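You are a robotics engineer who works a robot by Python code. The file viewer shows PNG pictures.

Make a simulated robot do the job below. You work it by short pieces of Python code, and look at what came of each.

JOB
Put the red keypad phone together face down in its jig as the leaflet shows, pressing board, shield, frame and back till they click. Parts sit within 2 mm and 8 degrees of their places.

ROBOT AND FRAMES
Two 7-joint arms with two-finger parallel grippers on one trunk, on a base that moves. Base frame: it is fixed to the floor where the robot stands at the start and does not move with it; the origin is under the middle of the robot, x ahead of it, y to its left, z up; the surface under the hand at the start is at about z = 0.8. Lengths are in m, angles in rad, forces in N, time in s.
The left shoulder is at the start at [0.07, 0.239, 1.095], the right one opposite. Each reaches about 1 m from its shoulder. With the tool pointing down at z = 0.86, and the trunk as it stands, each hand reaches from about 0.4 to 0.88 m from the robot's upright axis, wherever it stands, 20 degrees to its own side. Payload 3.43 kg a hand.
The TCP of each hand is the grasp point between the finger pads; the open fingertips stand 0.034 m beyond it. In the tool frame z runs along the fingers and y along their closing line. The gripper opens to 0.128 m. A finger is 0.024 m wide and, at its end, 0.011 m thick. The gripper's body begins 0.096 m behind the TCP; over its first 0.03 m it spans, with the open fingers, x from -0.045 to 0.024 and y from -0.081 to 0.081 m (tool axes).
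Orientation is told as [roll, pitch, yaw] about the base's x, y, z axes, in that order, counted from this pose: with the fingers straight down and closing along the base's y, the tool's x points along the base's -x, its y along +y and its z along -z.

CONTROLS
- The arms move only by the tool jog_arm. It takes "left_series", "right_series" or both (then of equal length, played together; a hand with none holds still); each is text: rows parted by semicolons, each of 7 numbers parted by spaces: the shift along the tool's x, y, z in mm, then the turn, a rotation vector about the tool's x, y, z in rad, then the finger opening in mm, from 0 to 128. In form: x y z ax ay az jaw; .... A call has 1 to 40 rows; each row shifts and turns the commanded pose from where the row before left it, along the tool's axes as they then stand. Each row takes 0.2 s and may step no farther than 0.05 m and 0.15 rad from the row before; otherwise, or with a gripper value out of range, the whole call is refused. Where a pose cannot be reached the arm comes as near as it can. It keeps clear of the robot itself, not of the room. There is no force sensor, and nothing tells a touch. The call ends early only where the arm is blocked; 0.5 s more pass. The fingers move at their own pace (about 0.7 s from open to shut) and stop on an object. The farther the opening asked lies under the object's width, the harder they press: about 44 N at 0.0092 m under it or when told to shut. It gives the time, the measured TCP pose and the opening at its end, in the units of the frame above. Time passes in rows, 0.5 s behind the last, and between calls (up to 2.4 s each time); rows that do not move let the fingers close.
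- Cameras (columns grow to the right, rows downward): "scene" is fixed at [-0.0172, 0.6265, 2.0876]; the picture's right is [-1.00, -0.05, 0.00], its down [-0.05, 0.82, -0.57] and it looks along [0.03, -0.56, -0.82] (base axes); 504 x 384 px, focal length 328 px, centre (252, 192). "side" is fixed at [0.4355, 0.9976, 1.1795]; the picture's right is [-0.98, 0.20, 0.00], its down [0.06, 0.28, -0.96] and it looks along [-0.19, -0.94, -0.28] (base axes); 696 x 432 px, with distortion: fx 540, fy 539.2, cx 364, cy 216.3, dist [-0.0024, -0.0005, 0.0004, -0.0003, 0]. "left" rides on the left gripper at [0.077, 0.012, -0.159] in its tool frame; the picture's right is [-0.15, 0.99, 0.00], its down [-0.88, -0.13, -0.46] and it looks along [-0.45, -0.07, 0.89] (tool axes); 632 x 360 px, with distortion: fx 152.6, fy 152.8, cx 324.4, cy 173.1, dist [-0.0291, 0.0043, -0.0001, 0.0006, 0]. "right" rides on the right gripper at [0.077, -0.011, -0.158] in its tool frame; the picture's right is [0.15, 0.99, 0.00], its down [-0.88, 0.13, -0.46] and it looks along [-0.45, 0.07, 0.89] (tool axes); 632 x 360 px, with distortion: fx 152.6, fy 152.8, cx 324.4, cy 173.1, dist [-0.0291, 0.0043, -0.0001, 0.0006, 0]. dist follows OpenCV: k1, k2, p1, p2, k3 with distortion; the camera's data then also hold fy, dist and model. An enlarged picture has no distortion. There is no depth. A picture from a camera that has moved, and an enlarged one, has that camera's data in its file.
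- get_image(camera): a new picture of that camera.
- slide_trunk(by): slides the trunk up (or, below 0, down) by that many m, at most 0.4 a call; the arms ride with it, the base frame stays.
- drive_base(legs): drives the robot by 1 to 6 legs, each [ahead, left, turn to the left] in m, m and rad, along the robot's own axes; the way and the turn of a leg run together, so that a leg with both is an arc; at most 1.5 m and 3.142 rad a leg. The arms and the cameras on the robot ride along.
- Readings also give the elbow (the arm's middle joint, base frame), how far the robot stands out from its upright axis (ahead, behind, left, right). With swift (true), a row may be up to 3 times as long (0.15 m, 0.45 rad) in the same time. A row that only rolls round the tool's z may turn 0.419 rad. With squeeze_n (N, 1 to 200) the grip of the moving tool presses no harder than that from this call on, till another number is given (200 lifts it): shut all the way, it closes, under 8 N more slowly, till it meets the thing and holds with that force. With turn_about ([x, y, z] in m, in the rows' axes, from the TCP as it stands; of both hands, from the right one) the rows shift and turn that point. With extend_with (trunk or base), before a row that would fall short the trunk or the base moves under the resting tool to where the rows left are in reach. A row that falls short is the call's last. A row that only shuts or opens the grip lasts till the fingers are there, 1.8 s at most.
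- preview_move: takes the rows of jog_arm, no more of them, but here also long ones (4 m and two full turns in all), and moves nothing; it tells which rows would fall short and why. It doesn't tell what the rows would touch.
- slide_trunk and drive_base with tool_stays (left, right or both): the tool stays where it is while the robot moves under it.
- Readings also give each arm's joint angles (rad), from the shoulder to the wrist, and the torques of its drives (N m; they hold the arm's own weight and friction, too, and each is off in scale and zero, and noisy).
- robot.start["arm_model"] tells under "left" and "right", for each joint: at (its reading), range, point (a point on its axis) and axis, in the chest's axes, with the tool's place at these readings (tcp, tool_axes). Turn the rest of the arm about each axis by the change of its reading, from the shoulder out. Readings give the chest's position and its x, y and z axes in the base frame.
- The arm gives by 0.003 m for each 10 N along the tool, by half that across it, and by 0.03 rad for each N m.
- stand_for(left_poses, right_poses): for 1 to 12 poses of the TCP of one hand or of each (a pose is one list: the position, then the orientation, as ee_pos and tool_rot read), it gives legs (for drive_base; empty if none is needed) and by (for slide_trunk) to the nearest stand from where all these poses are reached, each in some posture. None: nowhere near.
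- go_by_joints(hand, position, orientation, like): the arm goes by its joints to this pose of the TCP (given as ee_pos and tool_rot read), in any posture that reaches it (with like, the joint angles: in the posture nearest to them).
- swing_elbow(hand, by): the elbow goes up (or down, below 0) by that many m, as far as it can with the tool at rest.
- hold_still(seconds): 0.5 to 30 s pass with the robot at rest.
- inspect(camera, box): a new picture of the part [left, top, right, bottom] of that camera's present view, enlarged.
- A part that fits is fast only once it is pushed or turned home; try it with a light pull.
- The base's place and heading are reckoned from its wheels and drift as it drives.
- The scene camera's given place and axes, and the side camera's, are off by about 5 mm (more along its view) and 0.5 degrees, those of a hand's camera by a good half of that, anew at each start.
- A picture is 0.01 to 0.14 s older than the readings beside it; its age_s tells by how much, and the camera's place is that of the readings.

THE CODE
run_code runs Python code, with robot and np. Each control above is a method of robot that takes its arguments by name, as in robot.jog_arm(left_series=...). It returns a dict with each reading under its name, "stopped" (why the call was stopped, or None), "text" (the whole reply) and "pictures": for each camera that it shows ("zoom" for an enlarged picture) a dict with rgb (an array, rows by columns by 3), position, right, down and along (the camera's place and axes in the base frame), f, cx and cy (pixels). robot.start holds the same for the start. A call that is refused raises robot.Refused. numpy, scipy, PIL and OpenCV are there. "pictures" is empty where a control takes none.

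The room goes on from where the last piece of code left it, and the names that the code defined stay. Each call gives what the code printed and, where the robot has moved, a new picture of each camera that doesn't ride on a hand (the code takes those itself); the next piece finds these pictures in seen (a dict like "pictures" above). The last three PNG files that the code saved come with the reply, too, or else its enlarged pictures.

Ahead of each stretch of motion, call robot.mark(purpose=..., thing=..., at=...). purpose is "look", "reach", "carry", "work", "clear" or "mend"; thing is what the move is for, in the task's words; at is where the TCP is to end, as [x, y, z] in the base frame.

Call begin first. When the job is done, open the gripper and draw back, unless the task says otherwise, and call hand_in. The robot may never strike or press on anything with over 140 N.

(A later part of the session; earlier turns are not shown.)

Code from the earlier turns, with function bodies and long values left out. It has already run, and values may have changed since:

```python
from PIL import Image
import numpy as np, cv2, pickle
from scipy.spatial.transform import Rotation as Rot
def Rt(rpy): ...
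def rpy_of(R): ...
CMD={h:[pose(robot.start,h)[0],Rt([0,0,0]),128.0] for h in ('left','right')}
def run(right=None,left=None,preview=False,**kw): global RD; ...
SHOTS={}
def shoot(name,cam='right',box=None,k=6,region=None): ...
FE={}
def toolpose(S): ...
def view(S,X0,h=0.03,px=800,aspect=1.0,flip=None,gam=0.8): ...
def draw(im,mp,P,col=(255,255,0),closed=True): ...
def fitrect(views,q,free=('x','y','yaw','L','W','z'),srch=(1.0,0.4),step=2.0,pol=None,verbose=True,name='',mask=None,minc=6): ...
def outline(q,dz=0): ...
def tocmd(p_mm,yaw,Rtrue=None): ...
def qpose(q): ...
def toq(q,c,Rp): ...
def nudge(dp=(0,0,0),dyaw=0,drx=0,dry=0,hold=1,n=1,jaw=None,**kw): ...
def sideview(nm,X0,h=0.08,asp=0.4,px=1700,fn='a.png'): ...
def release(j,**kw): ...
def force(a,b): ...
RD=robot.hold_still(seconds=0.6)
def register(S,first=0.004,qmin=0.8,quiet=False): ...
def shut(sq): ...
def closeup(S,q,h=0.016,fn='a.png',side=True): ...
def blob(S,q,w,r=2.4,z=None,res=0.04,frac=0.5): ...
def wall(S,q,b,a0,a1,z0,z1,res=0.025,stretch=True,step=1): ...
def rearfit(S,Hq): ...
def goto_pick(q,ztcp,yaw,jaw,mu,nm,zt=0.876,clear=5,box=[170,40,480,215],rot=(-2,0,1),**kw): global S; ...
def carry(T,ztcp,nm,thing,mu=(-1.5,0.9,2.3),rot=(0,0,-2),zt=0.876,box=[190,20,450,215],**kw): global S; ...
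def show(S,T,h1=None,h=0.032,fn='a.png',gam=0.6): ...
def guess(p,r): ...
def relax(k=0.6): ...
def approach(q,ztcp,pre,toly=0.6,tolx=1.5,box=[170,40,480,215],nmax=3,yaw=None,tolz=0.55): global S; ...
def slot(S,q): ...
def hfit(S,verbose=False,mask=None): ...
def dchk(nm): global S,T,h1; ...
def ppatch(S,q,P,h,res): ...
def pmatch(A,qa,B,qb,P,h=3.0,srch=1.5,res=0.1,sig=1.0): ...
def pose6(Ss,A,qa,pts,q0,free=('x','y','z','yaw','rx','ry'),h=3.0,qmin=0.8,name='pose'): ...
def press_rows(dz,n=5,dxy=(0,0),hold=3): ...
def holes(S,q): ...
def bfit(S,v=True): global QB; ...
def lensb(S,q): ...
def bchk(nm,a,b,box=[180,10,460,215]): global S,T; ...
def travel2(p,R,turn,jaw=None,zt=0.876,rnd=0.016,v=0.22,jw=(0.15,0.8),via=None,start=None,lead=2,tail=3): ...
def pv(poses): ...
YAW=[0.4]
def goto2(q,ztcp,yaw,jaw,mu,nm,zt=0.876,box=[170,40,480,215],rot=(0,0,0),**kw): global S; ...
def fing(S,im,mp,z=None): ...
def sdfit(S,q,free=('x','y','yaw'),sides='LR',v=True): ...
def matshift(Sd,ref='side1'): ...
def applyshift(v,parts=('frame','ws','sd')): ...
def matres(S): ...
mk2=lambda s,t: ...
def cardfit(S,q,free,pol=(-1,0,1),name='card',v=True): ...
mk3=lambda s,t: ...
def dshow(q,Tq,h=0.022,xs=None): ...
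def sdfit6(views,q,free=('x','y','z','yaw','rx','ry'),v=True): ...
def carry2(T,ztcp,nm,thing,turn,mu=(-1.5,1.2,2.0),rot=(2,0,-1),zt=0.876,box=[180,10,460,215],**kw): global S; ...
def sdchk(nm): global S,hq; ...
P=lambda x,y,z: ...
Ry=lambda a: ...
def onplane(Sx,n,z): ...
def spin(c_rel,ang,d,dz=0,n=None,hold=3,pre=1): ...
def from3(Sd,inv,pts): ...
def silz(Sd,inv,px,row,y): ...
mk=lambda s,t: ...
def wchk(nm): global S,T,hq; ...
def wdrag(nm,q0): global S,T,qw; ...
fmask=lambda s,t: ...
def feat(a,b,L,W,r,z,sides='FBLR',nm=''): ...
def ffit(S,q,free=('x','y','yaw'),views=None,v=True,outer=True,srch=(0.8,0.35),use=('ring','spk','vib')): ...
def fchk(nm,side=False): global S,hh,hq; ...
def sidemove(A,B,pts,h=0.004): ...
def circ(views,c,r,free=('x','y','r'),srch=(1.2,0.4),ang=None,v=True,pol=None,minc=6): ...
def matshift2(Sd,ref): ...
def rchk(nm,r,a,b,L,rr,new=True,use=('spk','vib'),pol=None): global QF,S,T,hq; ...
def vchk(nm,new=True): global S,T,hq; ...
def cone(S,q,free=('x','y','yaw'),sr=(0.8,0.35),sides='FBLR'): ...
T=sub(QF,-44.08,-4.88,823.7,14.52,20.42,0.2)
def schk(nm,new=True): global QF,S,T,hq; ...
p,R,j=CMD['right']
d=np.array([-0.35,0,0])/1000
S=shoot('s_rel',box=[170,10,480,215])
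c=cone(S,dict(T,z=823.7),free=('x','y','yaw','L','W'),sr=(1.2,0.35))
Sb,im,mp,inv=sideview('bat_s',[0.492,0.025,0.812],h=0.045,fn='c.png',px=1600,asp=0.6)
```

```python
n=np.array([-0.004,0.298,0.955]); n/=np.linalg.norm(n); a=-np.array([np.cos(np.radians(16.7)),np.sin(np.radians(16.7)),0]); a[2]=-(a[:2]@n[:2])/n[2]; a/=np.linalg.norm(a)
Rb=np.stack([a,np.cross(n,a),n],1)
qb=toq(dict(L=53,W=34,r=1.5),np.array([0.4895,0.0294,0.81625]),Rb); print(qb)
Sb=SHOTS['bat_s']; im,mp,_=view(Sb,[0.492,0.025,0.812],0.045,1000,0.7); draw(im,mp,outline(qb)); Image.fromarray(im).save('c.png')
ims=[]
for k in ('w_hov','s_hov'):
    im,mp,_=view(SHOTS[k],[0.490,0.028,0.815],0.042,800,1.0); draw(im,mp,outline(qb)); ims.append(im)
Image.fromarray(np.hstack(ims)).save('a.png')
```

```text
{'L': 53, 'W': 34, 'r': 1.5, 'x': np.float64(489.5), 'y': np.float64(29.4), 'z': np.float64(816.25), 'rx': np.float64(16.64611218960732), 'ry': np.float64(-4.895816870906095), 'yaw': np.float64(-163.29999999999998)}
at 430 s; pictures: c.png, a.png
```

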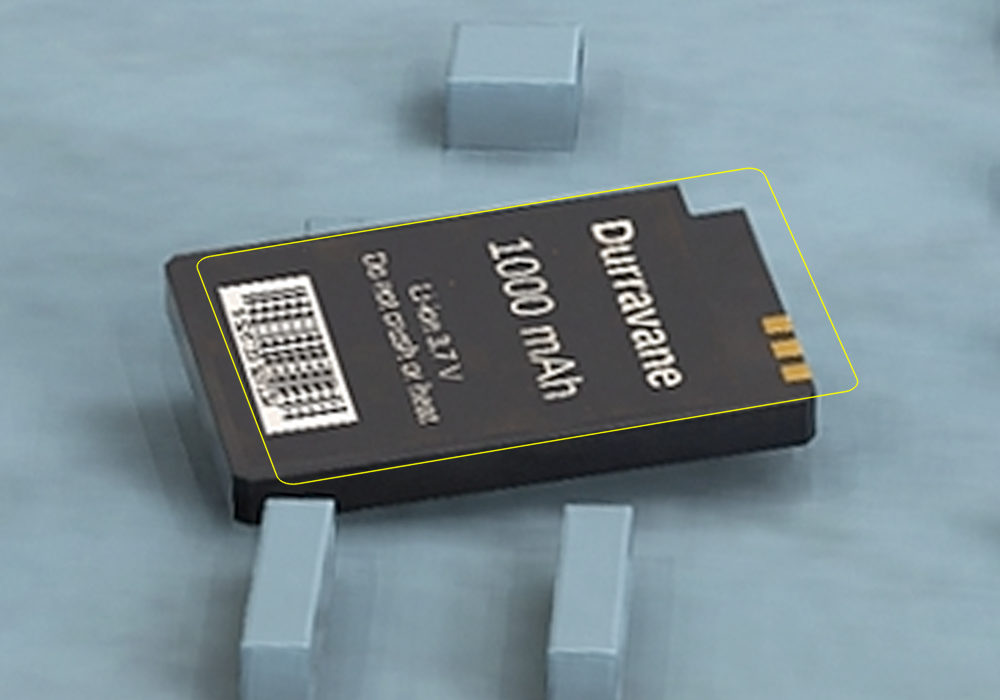

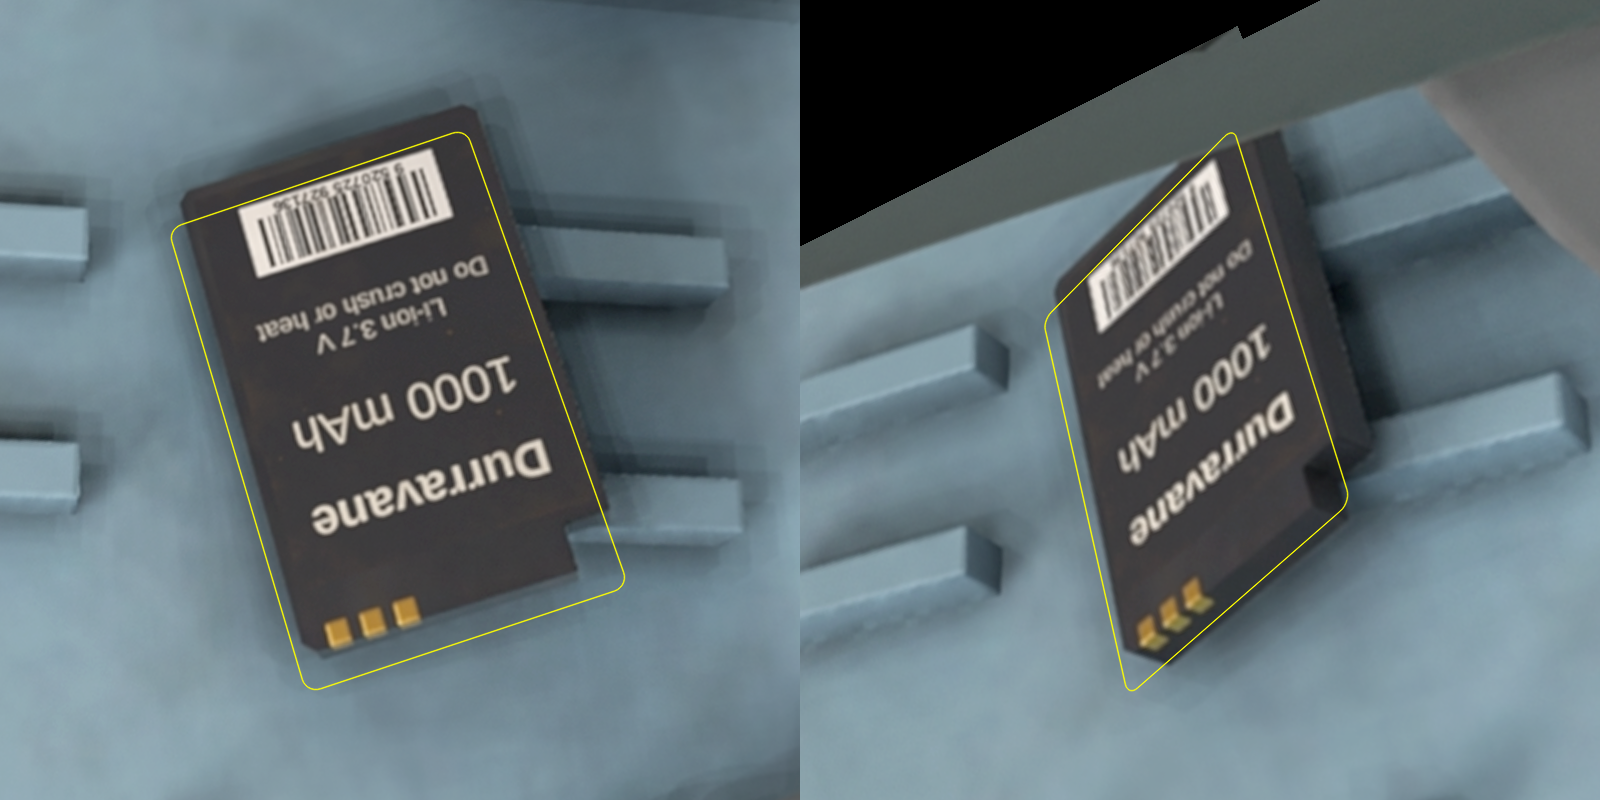

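```python
bm=lambda s,t: not((s=='L' and t<-20.5) or (s=='F' and t>11))
# t runs along T=(-Ny,Nx): for F it is +b, for L it is -a
qb0=dict(qb,x=493.1,y=29.7,z=816.2)
qb=fitrect([('w_hov','BL'),(Sb,'LF')],qb0,free=('x','y','z','yaw','rx','ry'),step=1.0,srch=(1.2,0.5),mask=bm,name='bat',pol=(1,1,1))
qb=fitrect([('w_hov','BL'),(Sb,'LF'),('w_up','R'),('s_hov','R')],qb,free=('x','y','z','yaw','rx','ry','L','W'),step=1.0,srch=(0.8,0.4),mask=bm,name='bat',pol=(1,1,1))
im,mp,_=view(Sb,[0.492,0.025,0.812],0.045,1400,0.6); draw(im,mp,outline(qb)); draw(im,mp,outline(qb,-5.5),(0,255,255)); Image.fromarray(im).save('c.png')
ims=[]
for k in ('w_hov','w_up'):
    im,mp,_=view(SHOTS[k],[0.490,0.028,0.815],0.042,800,1.0); draw(im,mp,outline(qb)); ims.append(im)
Image.fromarray(np.hstack(ims)).save('a.png')
print(outline(qb,-5.5)[:,2].min())
```

```text
bat L=53.00 W=34.00 r=1.50 x=493.09 y=29.19 z=816.22 rx=14.24 ry=-3.95 yaw=-164.15  | w_hov B31:+0.01 L31:+0.00 | bat_s F26:+0.06 L46:-0.00
bat L=53.97 W=35.09 r=1.50 x=493.08 y=29.50 z=815.08 rx=17.75 ry=-4.11 yaw=-164.47  | w_hov B26:-0.00 L29:-0.00 | bat_s F26:+0.01 L46:+0.00 | w_up R3:-0.05 | s_hov R21:+0.03
0.8026776793651554
at 430 s; pictures: c.png, a.png
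```

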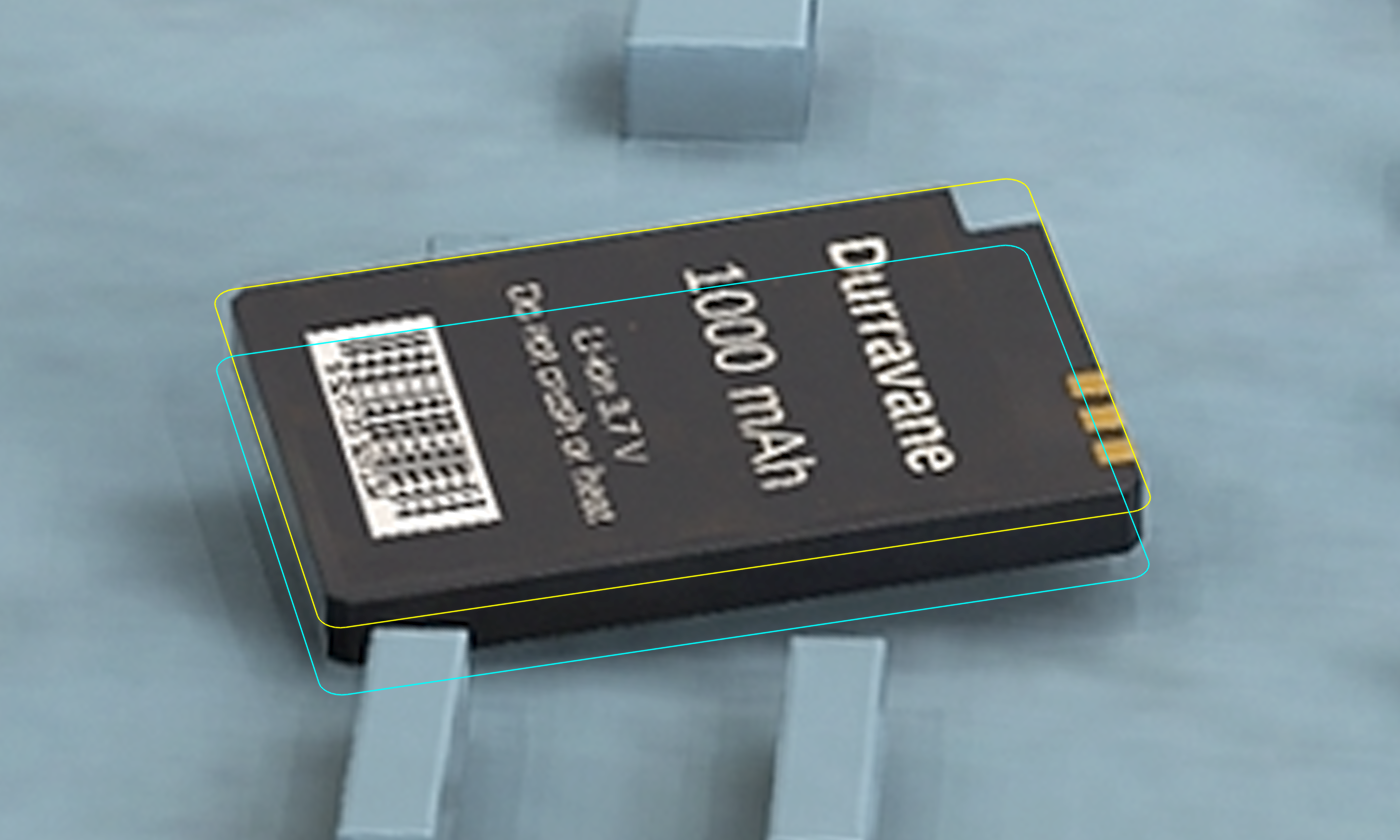

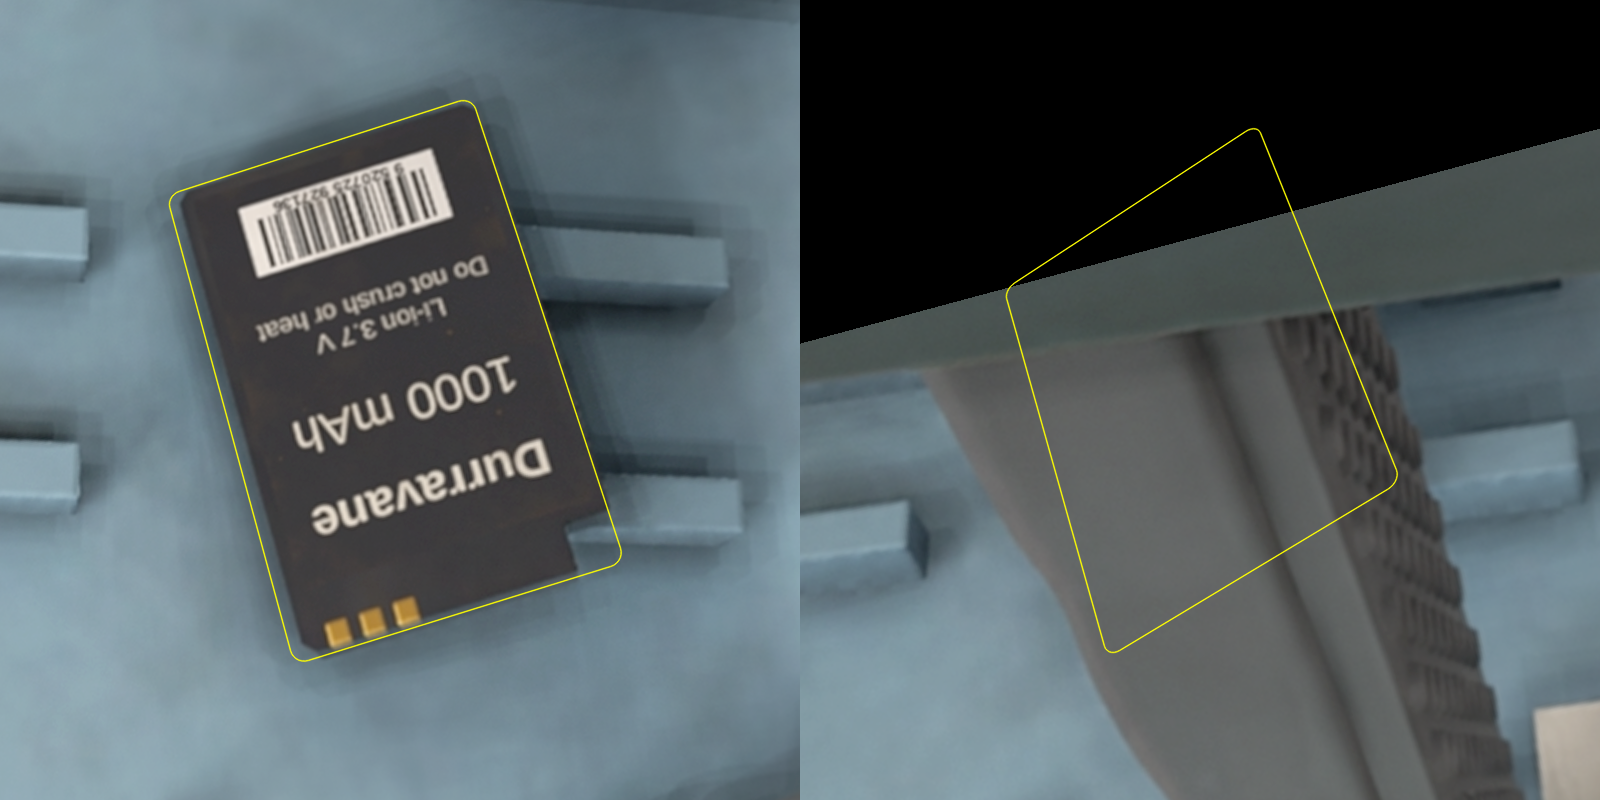

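```python
Xs=np.array([FE[k]['X']*1000 for k in ('bat0','bat1','bat3','bat4','bat5','bat6')]); c0=Xs.mean(0); u,s_,vt=np.linalg.svd(Xs-c0); n=vt[2]*np.sign(vt[2][2]); print(n,(Xs-c0)@n)
def batq(x,y,hd,L=53,W=34):
    a=np.array([np.cos(np.radians(hd)),np.sin(np.radians(hd)),0]); a[2]=-(a[:2]@n[:2])/n[2]; a/=np.linalg.norm(a)
    z=c0[2]-((x-c0[0])*n[0]+(y-c0[1])*n[1])/n[2]
    return toq(dict(L=L,W=W,r=1.5),np.array([x,y,z])/1000,np.stack([a,np.cross(n,a),n],1))
qb=batq(493.0,29.5,-163.8)
for it in range(3):
    q_=fitrect([('w_hov','BL'),(Sb,'LF')],qb,free=('x','y','yaw'),step=1.0,srch=(0.8,0.4),mask=bm,name='bat',pol=(1,1,1),verbose=it==2)
    qb=batq(q_['x'],q_['y'],q_['yaw'])
print(qb)
im,mp,_=view(Sb,[0.492,0.025,0.812],0.045,1400,0.6); draw(im,mp,outline(qb)); draw(im,mp,outline(qb,-5.5),(0,255,255)); Image.fromarray(im).save('c.png')
ims=[]
for k in ('w_hov','s_hov'):
    im,mp,_=view(SHOTS[k],[0.490,0.028,0.815],0.042,800,1.0); draw(im,mp,outline(qb)); ims.append(im)
Image.fromarray(np.hstack(ims)).save('a.png')
print(outline(qb,-5.5)[:,2].min())
```

```text
[-0.0019  0.2968  0.9549] [ 0.0208  0.0098 -0.0555 -0.0712  0.0355  0.0606]
bat L=53.00 W=34.00 r=1.50 x=493.15 y=29.36 z=816.27 rx=16.66 ry=-4.59 yaw=-164.66  | w_hov B31:+0.08 L29:+0.00 | bat_s F25:+0.02
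{'L': 53, 'W': 34, 'r': 1.5, 'x': np.float64(493.14646745013204), 'y': np.float64(29.357293766777712), 'z': np.float64(816.2755436021055), 'rx': np.float64(16.66325415404356), 'ry': np.float64(-4.591065506331971), 'yaw': np.float64(-164.65605880742913)}
0.8041473149232311
at 430 s; pictures: c.png, a.png
```

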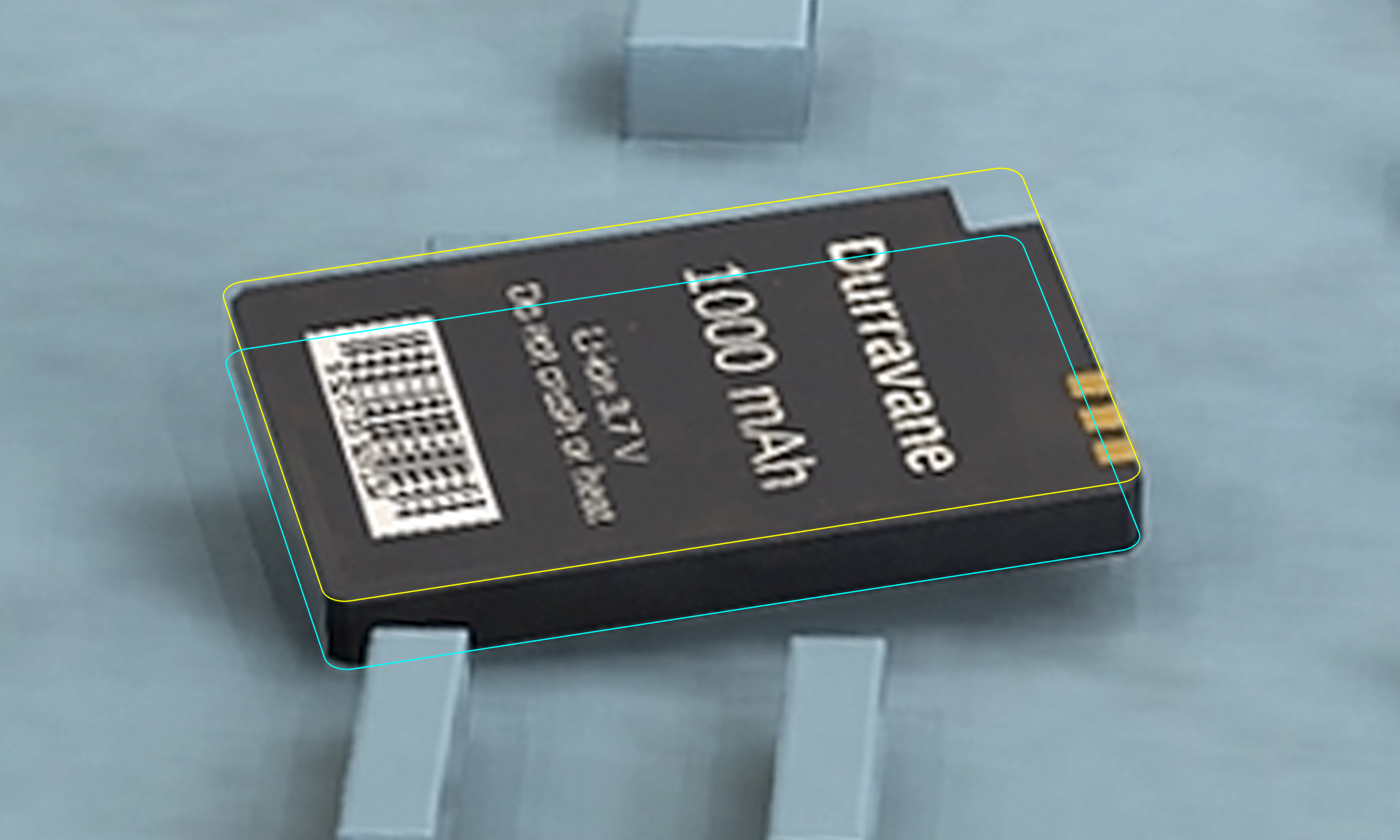

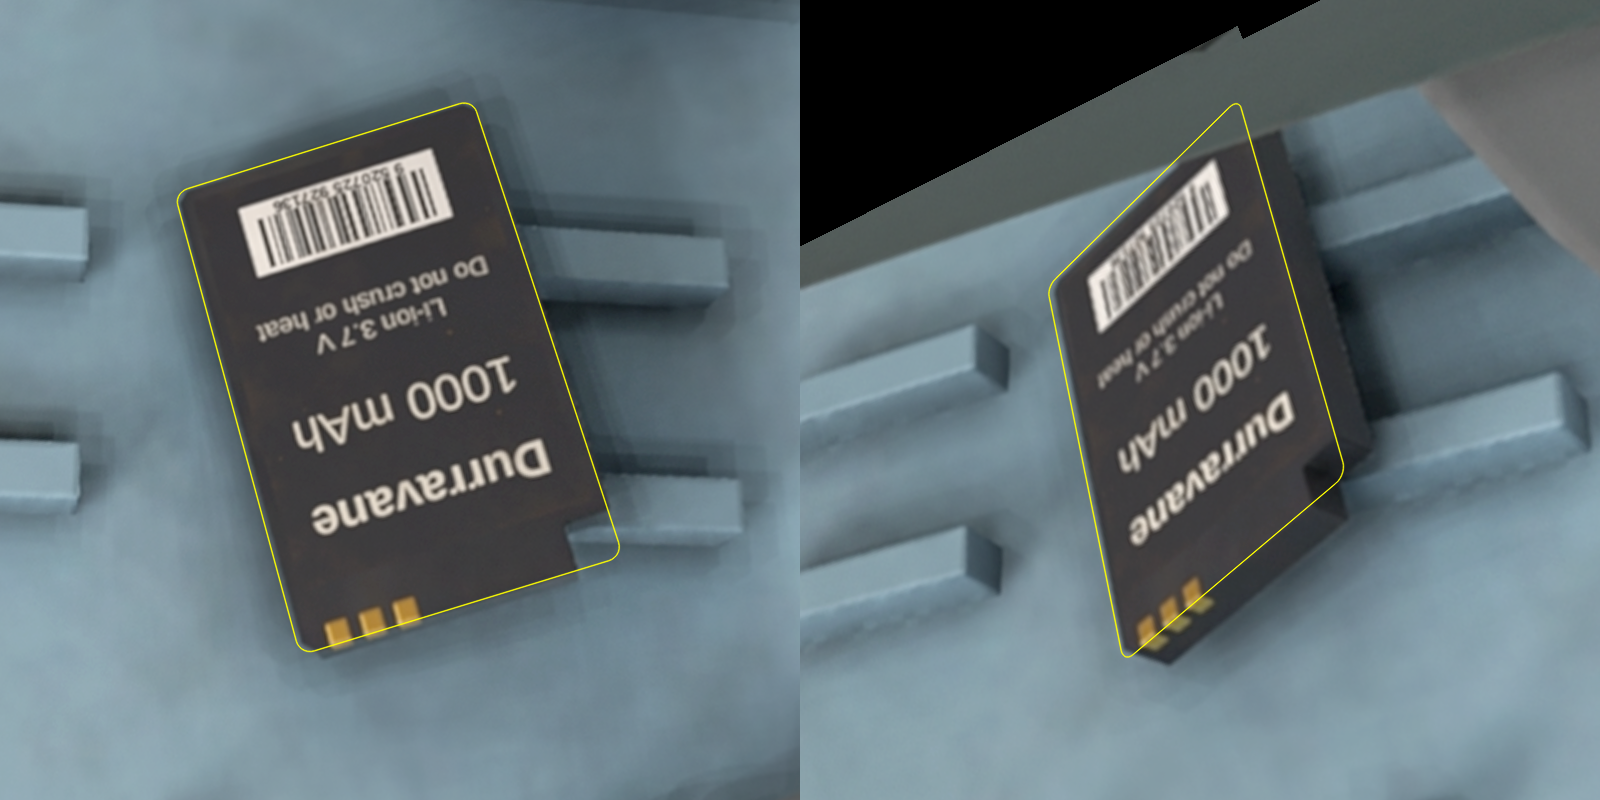

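```python
def batgrip(qb,s=6.0,depth=2.9):
    c,Rp=qpose(qb); Rtool=Rp@Rt([0,0,0]); p=c+Rp@np.array([s,0,34.9-depth])/1000; return p,Rtool
pg,Rg=batgrip(qb); print(pg*1000,np.degrees(rpy_of(Rg)))
c,Rp=qpose(qb)
for t in (-10,0,10):
    for yy,h in ((29.8,0.7),(30.6,7),(19.5,0)):
        print(t,yy,h,((c+Rp@np.array([6+t,-yy,-2.9+h])/1000)*1000).round(1))
p0,R0,j0=CMD['right']
guess((-1.2,2.4,2.0),(1,0,0)); ph,Rh=tocmd((pg+Rp[:,2]*0.008)*1000,0,Rtrue=Rg)
w=travel2(ph+[0,0,0.003],Rh,-165.7,jaw=40,zt=0.885,rnd=0.014); w+=[(ph,Rh,40)]*4
print(len(w),run(right=w,preview=True))
```

```text
[487.3172  37.2728 847.3137] [  16.6633   -4.5911 -164.6561]
-10 29.8 0.7 [488.8  57.1 805.3]
-10 30.6 7 [488.5  59.7 811.1]
-10 19.5 0 [491.6  47.4 807.6]
0 29.8 0.7 [479.2  54.5 806.1]
0 30.6 7 [478.9  57.1 811.9]
0 19.5 0 [482.   44.8 808.4]
10 29.8 0.7 [469.6  51.8 806.9]
10 30.6 7 [469.3  54.4 812.7]
10 19.5 0 [472.4  42.2 809.2]
30 every row is in reach
at 430 s; pictures: scene, side
```

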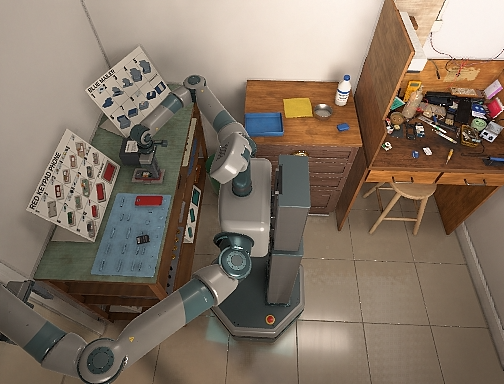

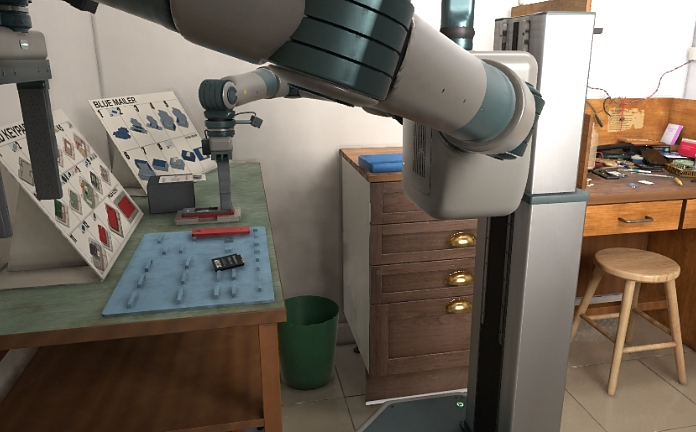

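```python
robot.mark(purpose='reach',thing='battery',at=list(pg))
run(right=w); YAW[0]=-164.7
S=shoot('b_hov',box=[120,10,540,215]); register(S,0.005)
bm=lambda s,t: not((s=='L' and t<-20.5) or (s=='F' and t>11))
q1=fitrect([(S,'FLR')],qb,free=('x','y','yaw','W'),step=1.0,srch=(1.0,0.4),mask=bm,name='bat',pol=(1,1,1))
pt,Rr=toolpose(S); print('tool err',(pt-pg)*1000, Rp.T@(pt-pg)*1000, np.degrees(Rot.from_matrix(Rg.T@Rr).as_rotvec()))
im,mp,_=view(S,[0.490,0.028,0.815],0.045,1000,1.0); draw(im,mp,outline(q1)); Image.fromarray(im).save('a.png')
sideview('b_s',[0.492,0.025,0.815],h=0.045,fn='c.png',px=1000,asp=0.7)
```

```text
t=436.3 n=30 cmd [488.5   37.25 852.95] read-cmd [-2.1   2.85  1.45] rot [4.7 0.9 4.5] open 40.2 stopped None
b_hov n 28 median 0.213 bad ['t5', 'L0.02_-0.18', 'u16', 'u19', 'u21', 'bat3', 'bat4', 'bat5', 'bat6'] edges {'rd2': (9, 0.1), 'rh1': (16, 0.02), 'mat': (31, 0.04), 'pw': (1, 0.18), 'rd1': (9, 0.11), 'rk1': (1, 0.23), 'rk2': (7, 0.25), 'rb': (14, 0.1)}
b_hov tool [487.31  40.31 855.11] rpy deg [  16.4    -4.72 -164.42] err [-1.2   3.07  2.16] [4.8 3.5 3.7]
bat L=53.00 W=33.74 r=1.50 x=493.35 y=29.43 z=816.28 rx=16.66 ry=-4.59 yaw=-165.15  | b_hov F19:-0.00 L44:-0.00 R50:+0.00
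tool err [-0.0107  3.0403  7.7963] [-0.1676 -0.5649  8.3474] [ 0.2452 -0.0614 -0.2628]
at 436 s; pictures: scene, side, a.png, c.png
```

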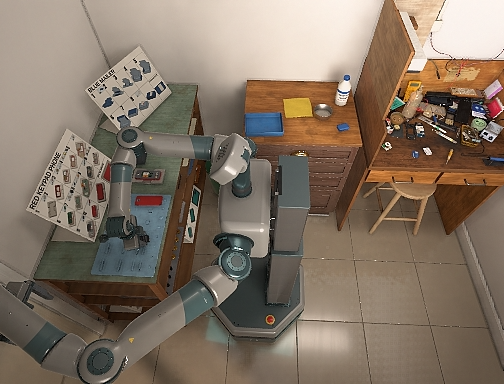

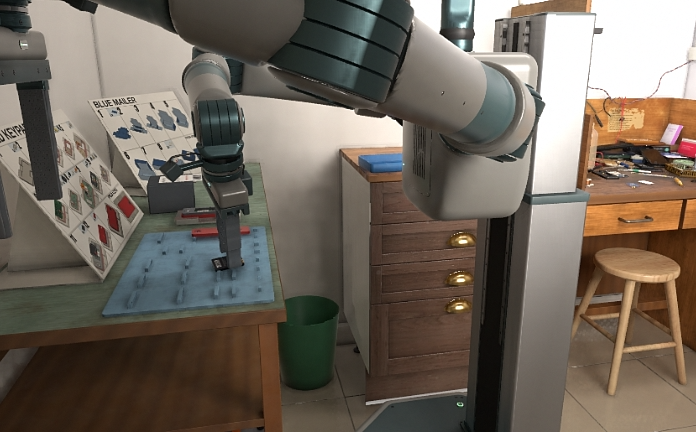

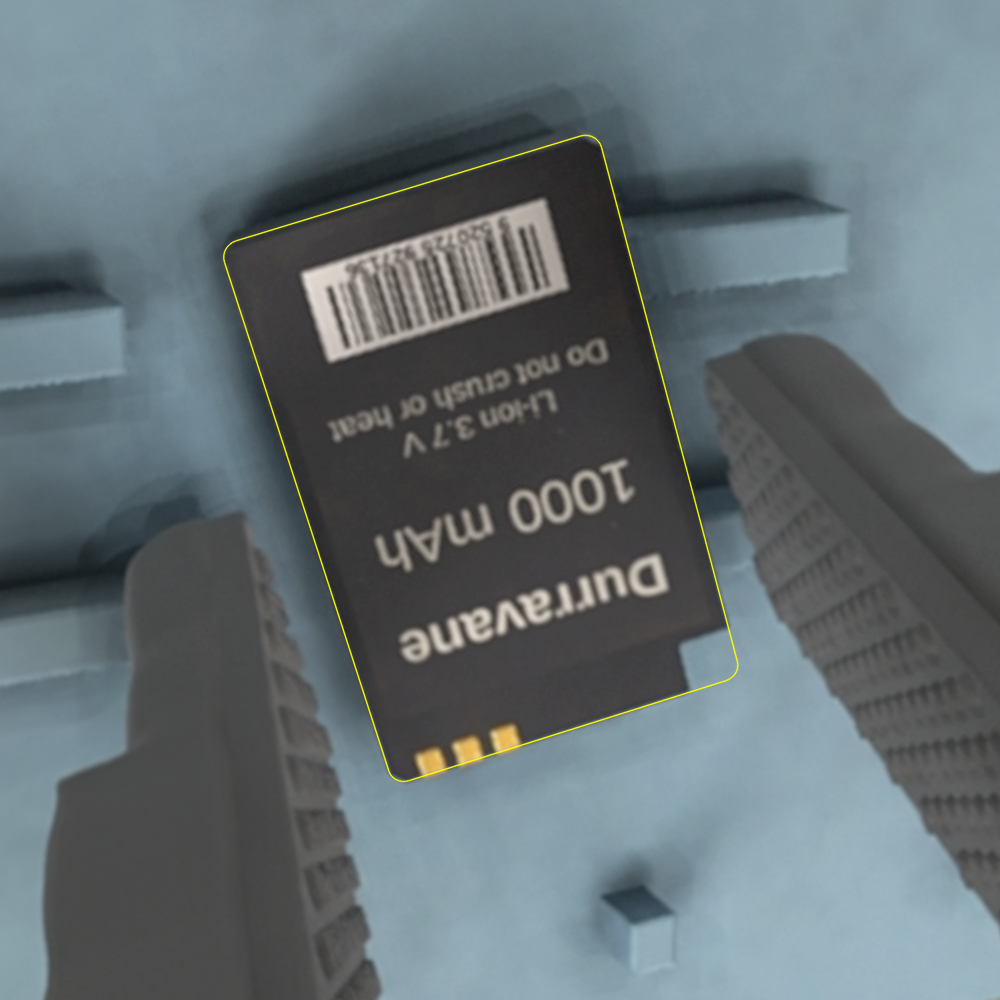

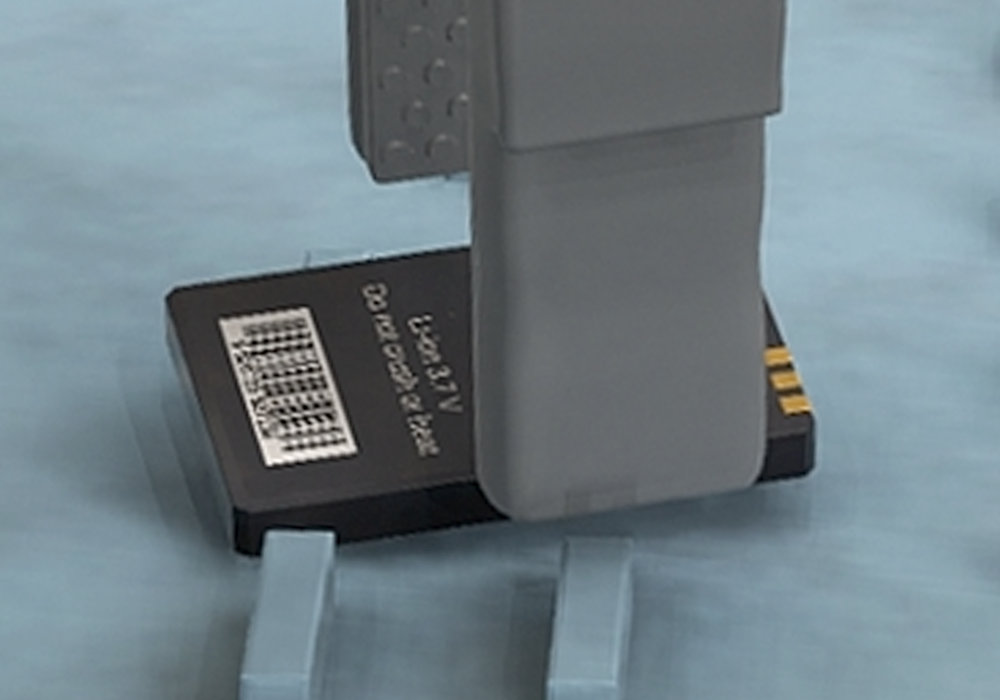

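```python
qb=batq(q1['x'],q1['y'],q1['yaw'],W=33.74); pg,Rg=batgrip(qb,depth=3.0); c,Rp=qpose(qb)
p0,R0,j0=CMD['right']; dR=Rg@Rr.T; p1=p0+(pg-pt); R1=dR@R0
w=[(p0+(p1-p0)*x,R1,40) for x in (0.25,0.75,1,1,1,1)]
run(right=w)
S=shoot('b_a0',box=[120,10,540,215]); register(S,0.003)
q1=fitrect([(S,'FLR')],qb,free=('x','y','yaw'),step=1.0,srch=(0.8,0.4),mask=bm,name='bat',pol=(1,1,1))
pt,Rr=toolpose(S); print('tool err', Rp.T@(pt-pg)*1000, np.degrees(Rot.from_matrix(Rg.T@Rr).as_rotvec()))
im,mp,_=view(S,[0.490,0.028,0.815],0.045,800,1.0); draw(im,mp,outline(q1)); Image.fromarray(im).save('a.png')
sideview('b_s',[0.492,0.025,0.815],h=0.045,fn='c.png',px=1000,asp=0.7)
```

```text
t=438.0 n=6 cmd [488.7   34.3  845.02] read-cmd [-1.8   3.7   2.08] rot [ 0.4  2.7 -0.5] open 40.2 stopped None
b_a0 n 16 median 0.181 bad ['L0.02_-0.12', 'L0.02_-0.18', 'bat1'] edges {'rh1': (5, 0.25), 'rk1': (11, 0.3), 'mat': (16, 0.1), 'pw': (2, 0.29), 'rd1': (9, 0.06), 'rd2': (10, 0.05), 'rb': (17, 0.18)}
b_a0 tool [488.18  37.35 848.69] rpy deg [  16.71   -4.65 -165.46] err [-0.52  3.06  3.66] [ 3.8  6.9 -1.7]
bat L=53.00 W=33.74 r=1.50 x=493.15 y=28.94 z=816.25 rx=16.70 ry=-4.44 yaw=-164.95  | b_a0 F21:+0.00 L43:-0.01 R44:-0.00
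tool err [-0.5272  0.6191  1.4345] [ 0.0188 -0.2861  0.2392]
at 438 s; pictures: scene, side, a.png, c.png
```

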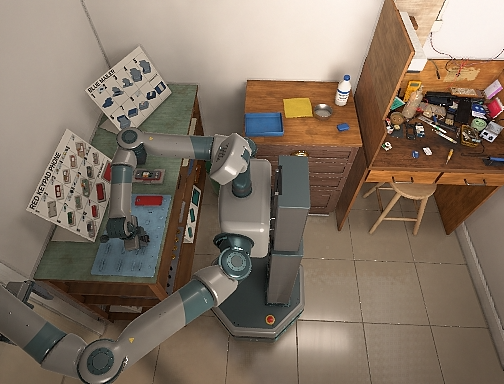

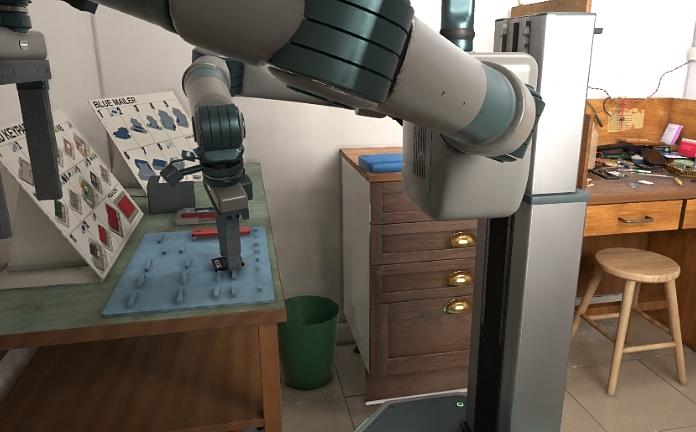

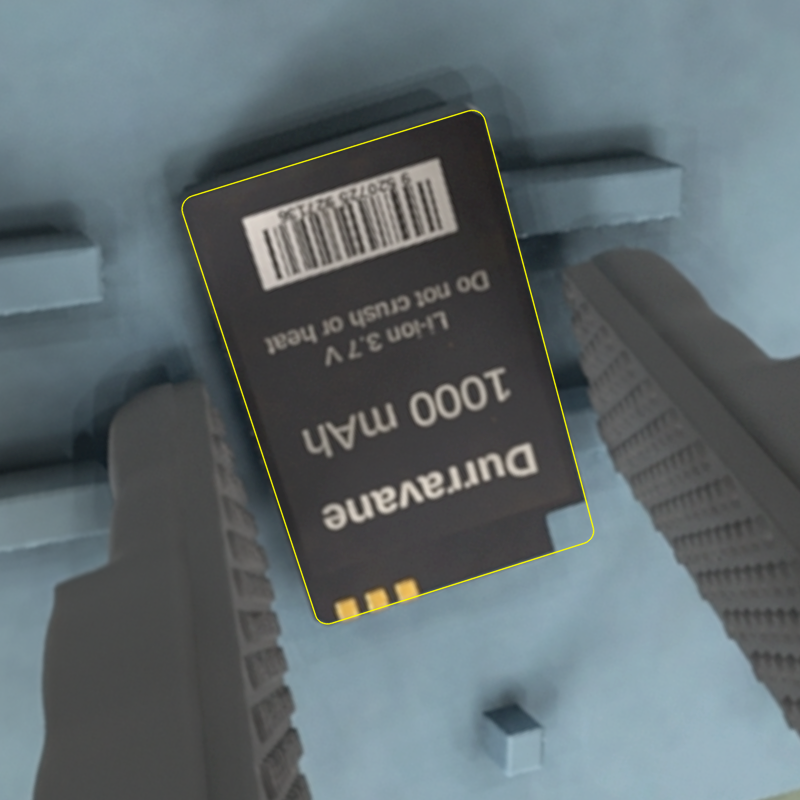

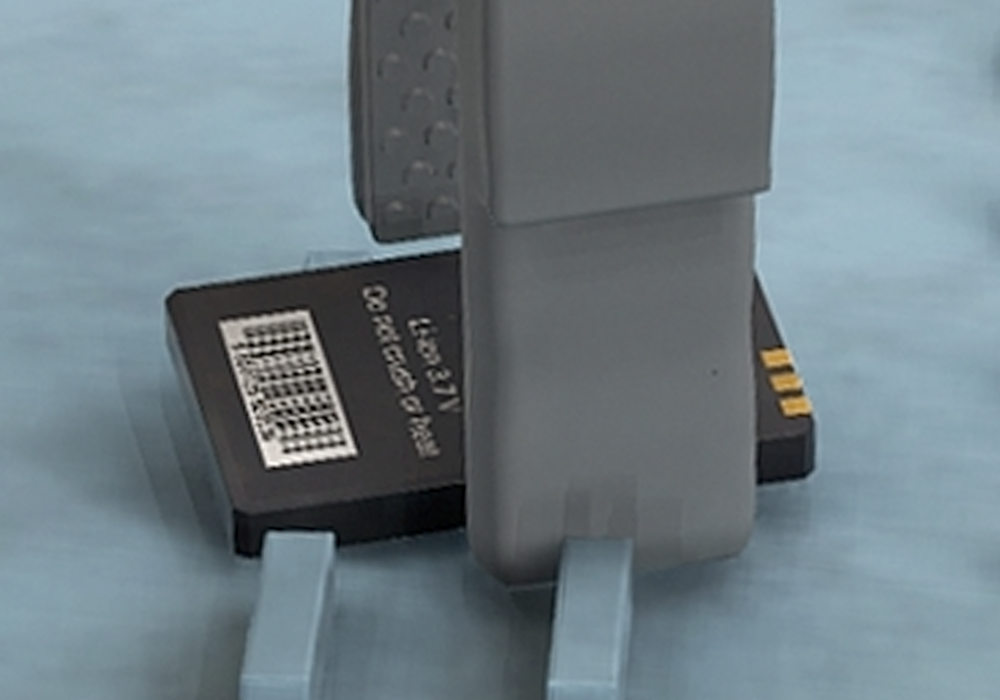

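```python
nudge(-Rp[:,2]*1.7,hold=3)
S=shoot('b_a1',box=[120,10,540,215]); register(S,0.003)
q1=fitrect([(S,'FLR')],qb,free=('x','y','yaw'),step=1.0,srch=(0.8,0.4),mask=bm,name='bat',pol=(1,1,1))
pt,Rr=toolpose(S); print('tool err', Rp.T@(pt-pg)*1000, np.degrees(Rot.from_matrix(Rg.T@Rr).as_rotvec()))
sideview('b_s',[0.492,0.025,0.815],h=0.045,fn='c.png',px=1000,asp=0.7)
```

```text
t=438.9 n=4 cmd [488.71  33.79 843.4 ] read-cmd [-1.91  4.01  3.5 ] rot [ 4.3 -0.4  1.3] open 40.2 stopped None
b_a1 n 29 median 0.234 bad ['t1', 't8', 'L0.02_-0.12', 'u10', 'u19', 'u20', 'bat3', 'bat4', 'bat5', 'bat6'] edges {'rh1': (16, 0.02), 'mat': (20, 0.05), 'rd1': (8, 0.16), 'rd2': (4, 0.18), 'rb': (10, 0.21)}
b_a1 tool [487.72  37.15 847.45] rpy deg [  16.75   -4.37 -165.41] err [-0.99  3.36  4.05] [ 4.3  2.  -0.7]
bat L=53.00 W=33.74 r=1.50 x=493.44 y=29.38 z=816.25 rx=16.70 ry=-4.44 yaw=-165.28  | b_a1 F20:+0.00 L43:-0.07 R43:-0.04
tool err [-0.1256  0.3285  0.1934] [-0.0285 -0.0039  0.2667]
at 439 s; pictures: scene, side, c.png
```

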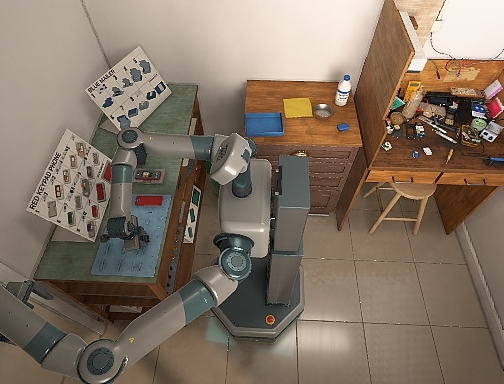

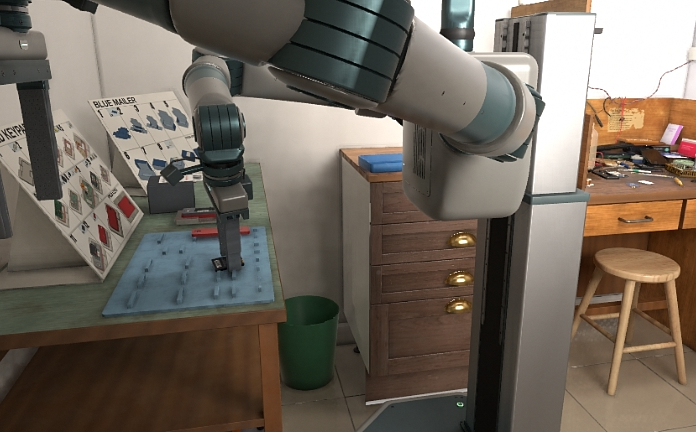

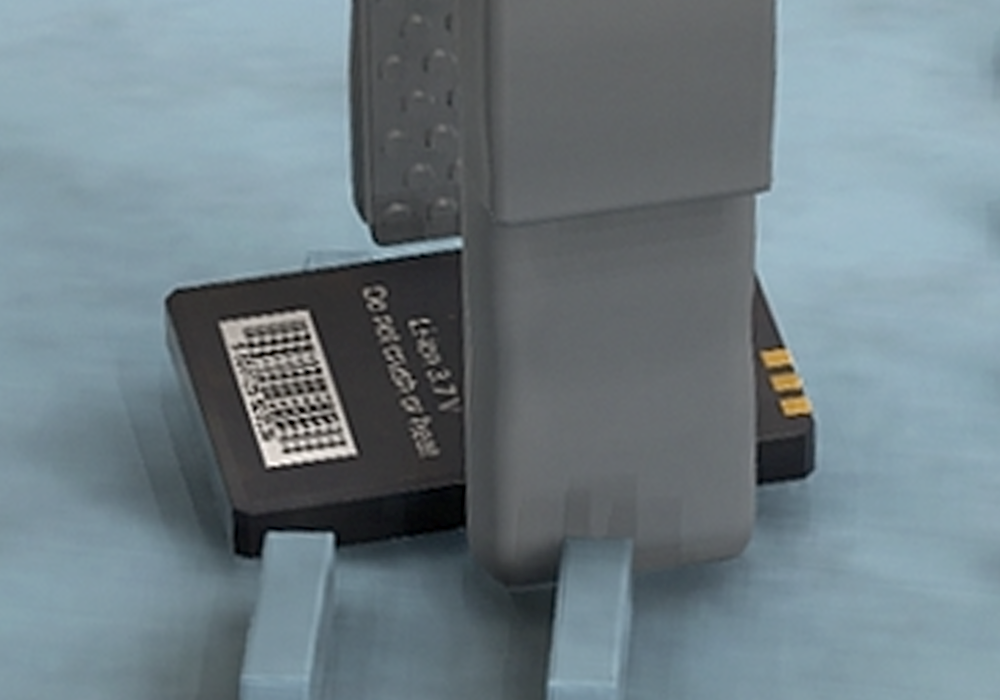

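```python
Sx=SHOTS['b_s']; im,mp,_=view(Sx,[0.492,0.025,0.813],0.028,1500,0.75)
for s_ in (1,-1):
    Pp=np.array([[x,s_*y,0.0349] for x,y in ((-.010,.0201),(.010,.0201),(.010,.0306),(-.010,.0306))])@Rr.T+pt; draw(im,mp,Pp,(255,0,255)); print(Pp[:,2]*1000)
draw(im,mp,outline(q1)); Image.fromarray(im).save('c.png')
print(force(SHOTS['b_hov'].rd,SHOTS['b_a0'].rd),force(SHOTS['b_hov'].rd,RD))
```

```text
[820.6669 819.1427 822.1601 823.6842]
[809.1149 807.5907 804.5734 806.0976]
[-1.2 -0.   1.2] [-0.5  2.   4.5]
at 439 s; pictures: c.png
```

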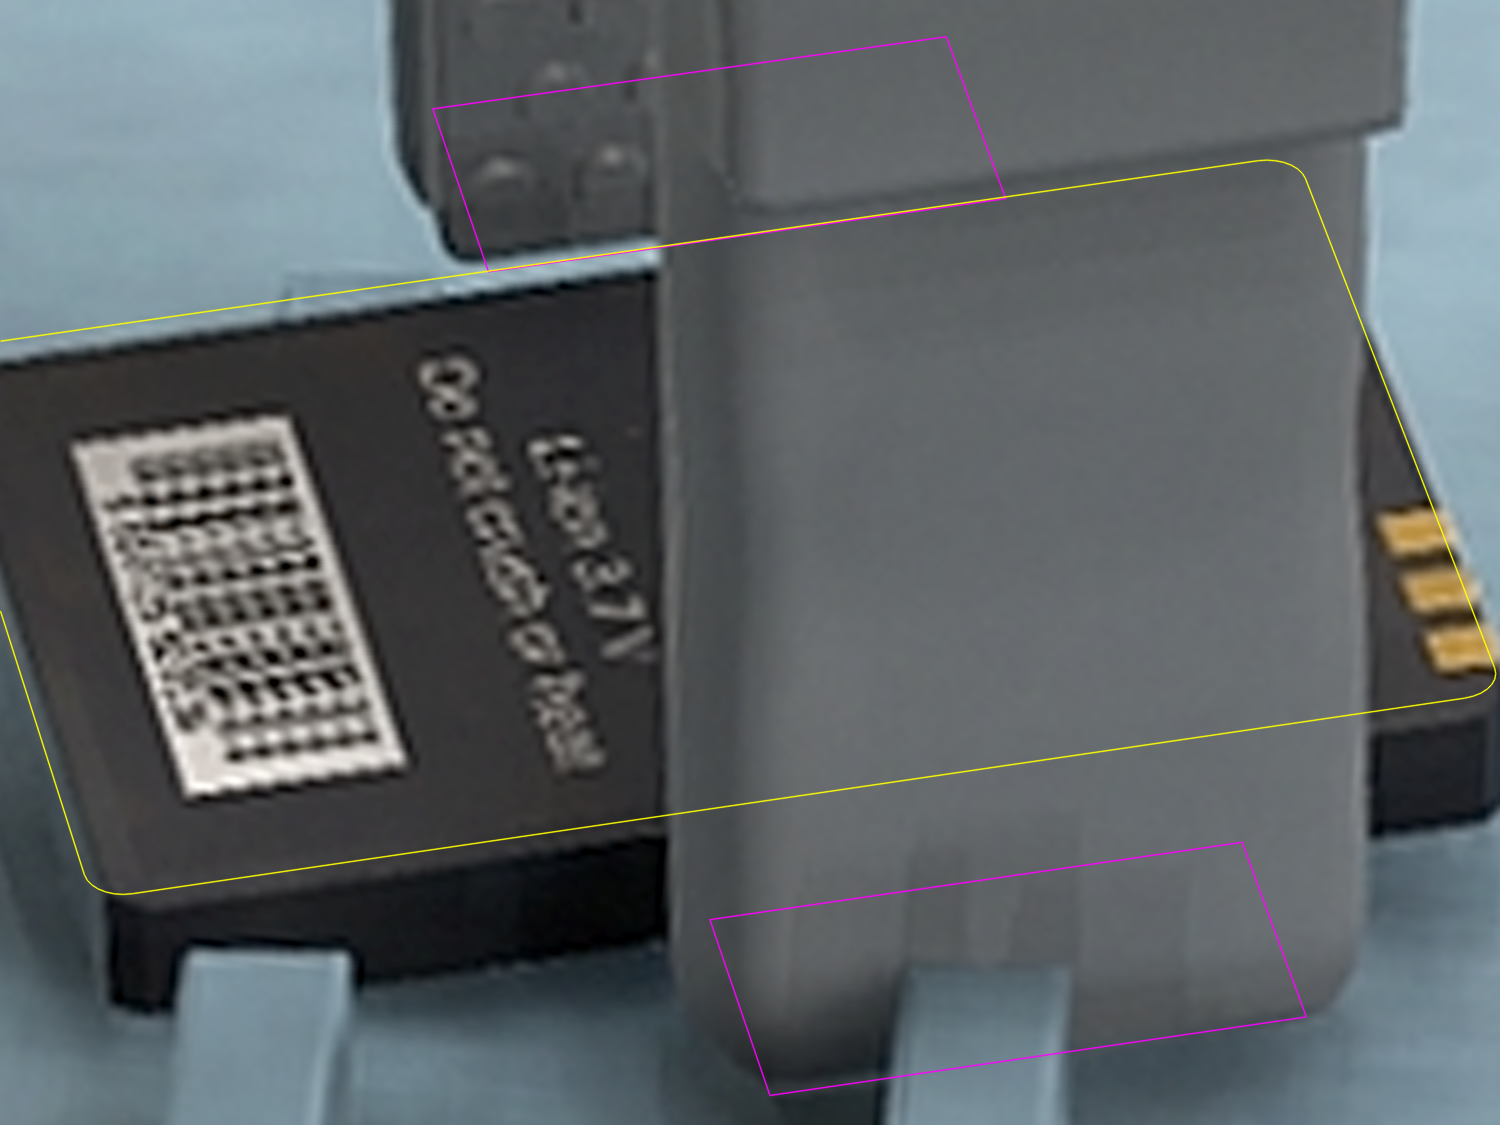

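```python
p,R,j=CMD['right']
run(right=[(p,R,35.6)]*4)
S=shoot('b_a2',box=[120,10,540,215]); register(S,0.003); pt,Rr=toolpose(S); print('tool err', Rp.T@(pt-pg)*1000)
Sx,im,mp,_=sideview('b_s',[0.492,0.025,0.813],h=0.035,fn='c.png',px=1200,asp=0.7)
print(force(SHOTS['b_hov'].rd,RD))
im,mp,_=view(S,[0.490,0.028,0.815],0.04,800,1.0); Image.fromarray(im).save('a.png')
```

```text
t=440.8 n=4 cmd [488.71  33.79 843.4 ] read-cmd [-2.51  3.91  3.4 ] rot [-2.5 -2.2  0.8] open 34.2 stopped None
b_a2 n 18 median 0.158 bad ['t5', 'L0.02_-0.12', 'L0.02_-0.18', 'bat0', 'bat1', 'bat4', 'bat6'] edges {'rd2': (2, 0.13), 'rh1': (16, 0.02), 'mat': (9, 0.17), 'pw': (1, 0.03), 'rd1': (8, 0.12), 'rk1': (13, 0.07), 'rk2': (11, 0.01), 'rb': (17, 0.11)}
b_a2 tool [487.92  36.93 846.27] rpy deg [  17.26   -4.47 -165.52] err [-0.78  3.14  2.87] [-4.7  1.5 -2. ]
tool err [-0.3599  0.2453 -1.0024]
[-0.8 -1.8  4.8]
at 441 s; pictures: scene, side, c.png, a.png
```

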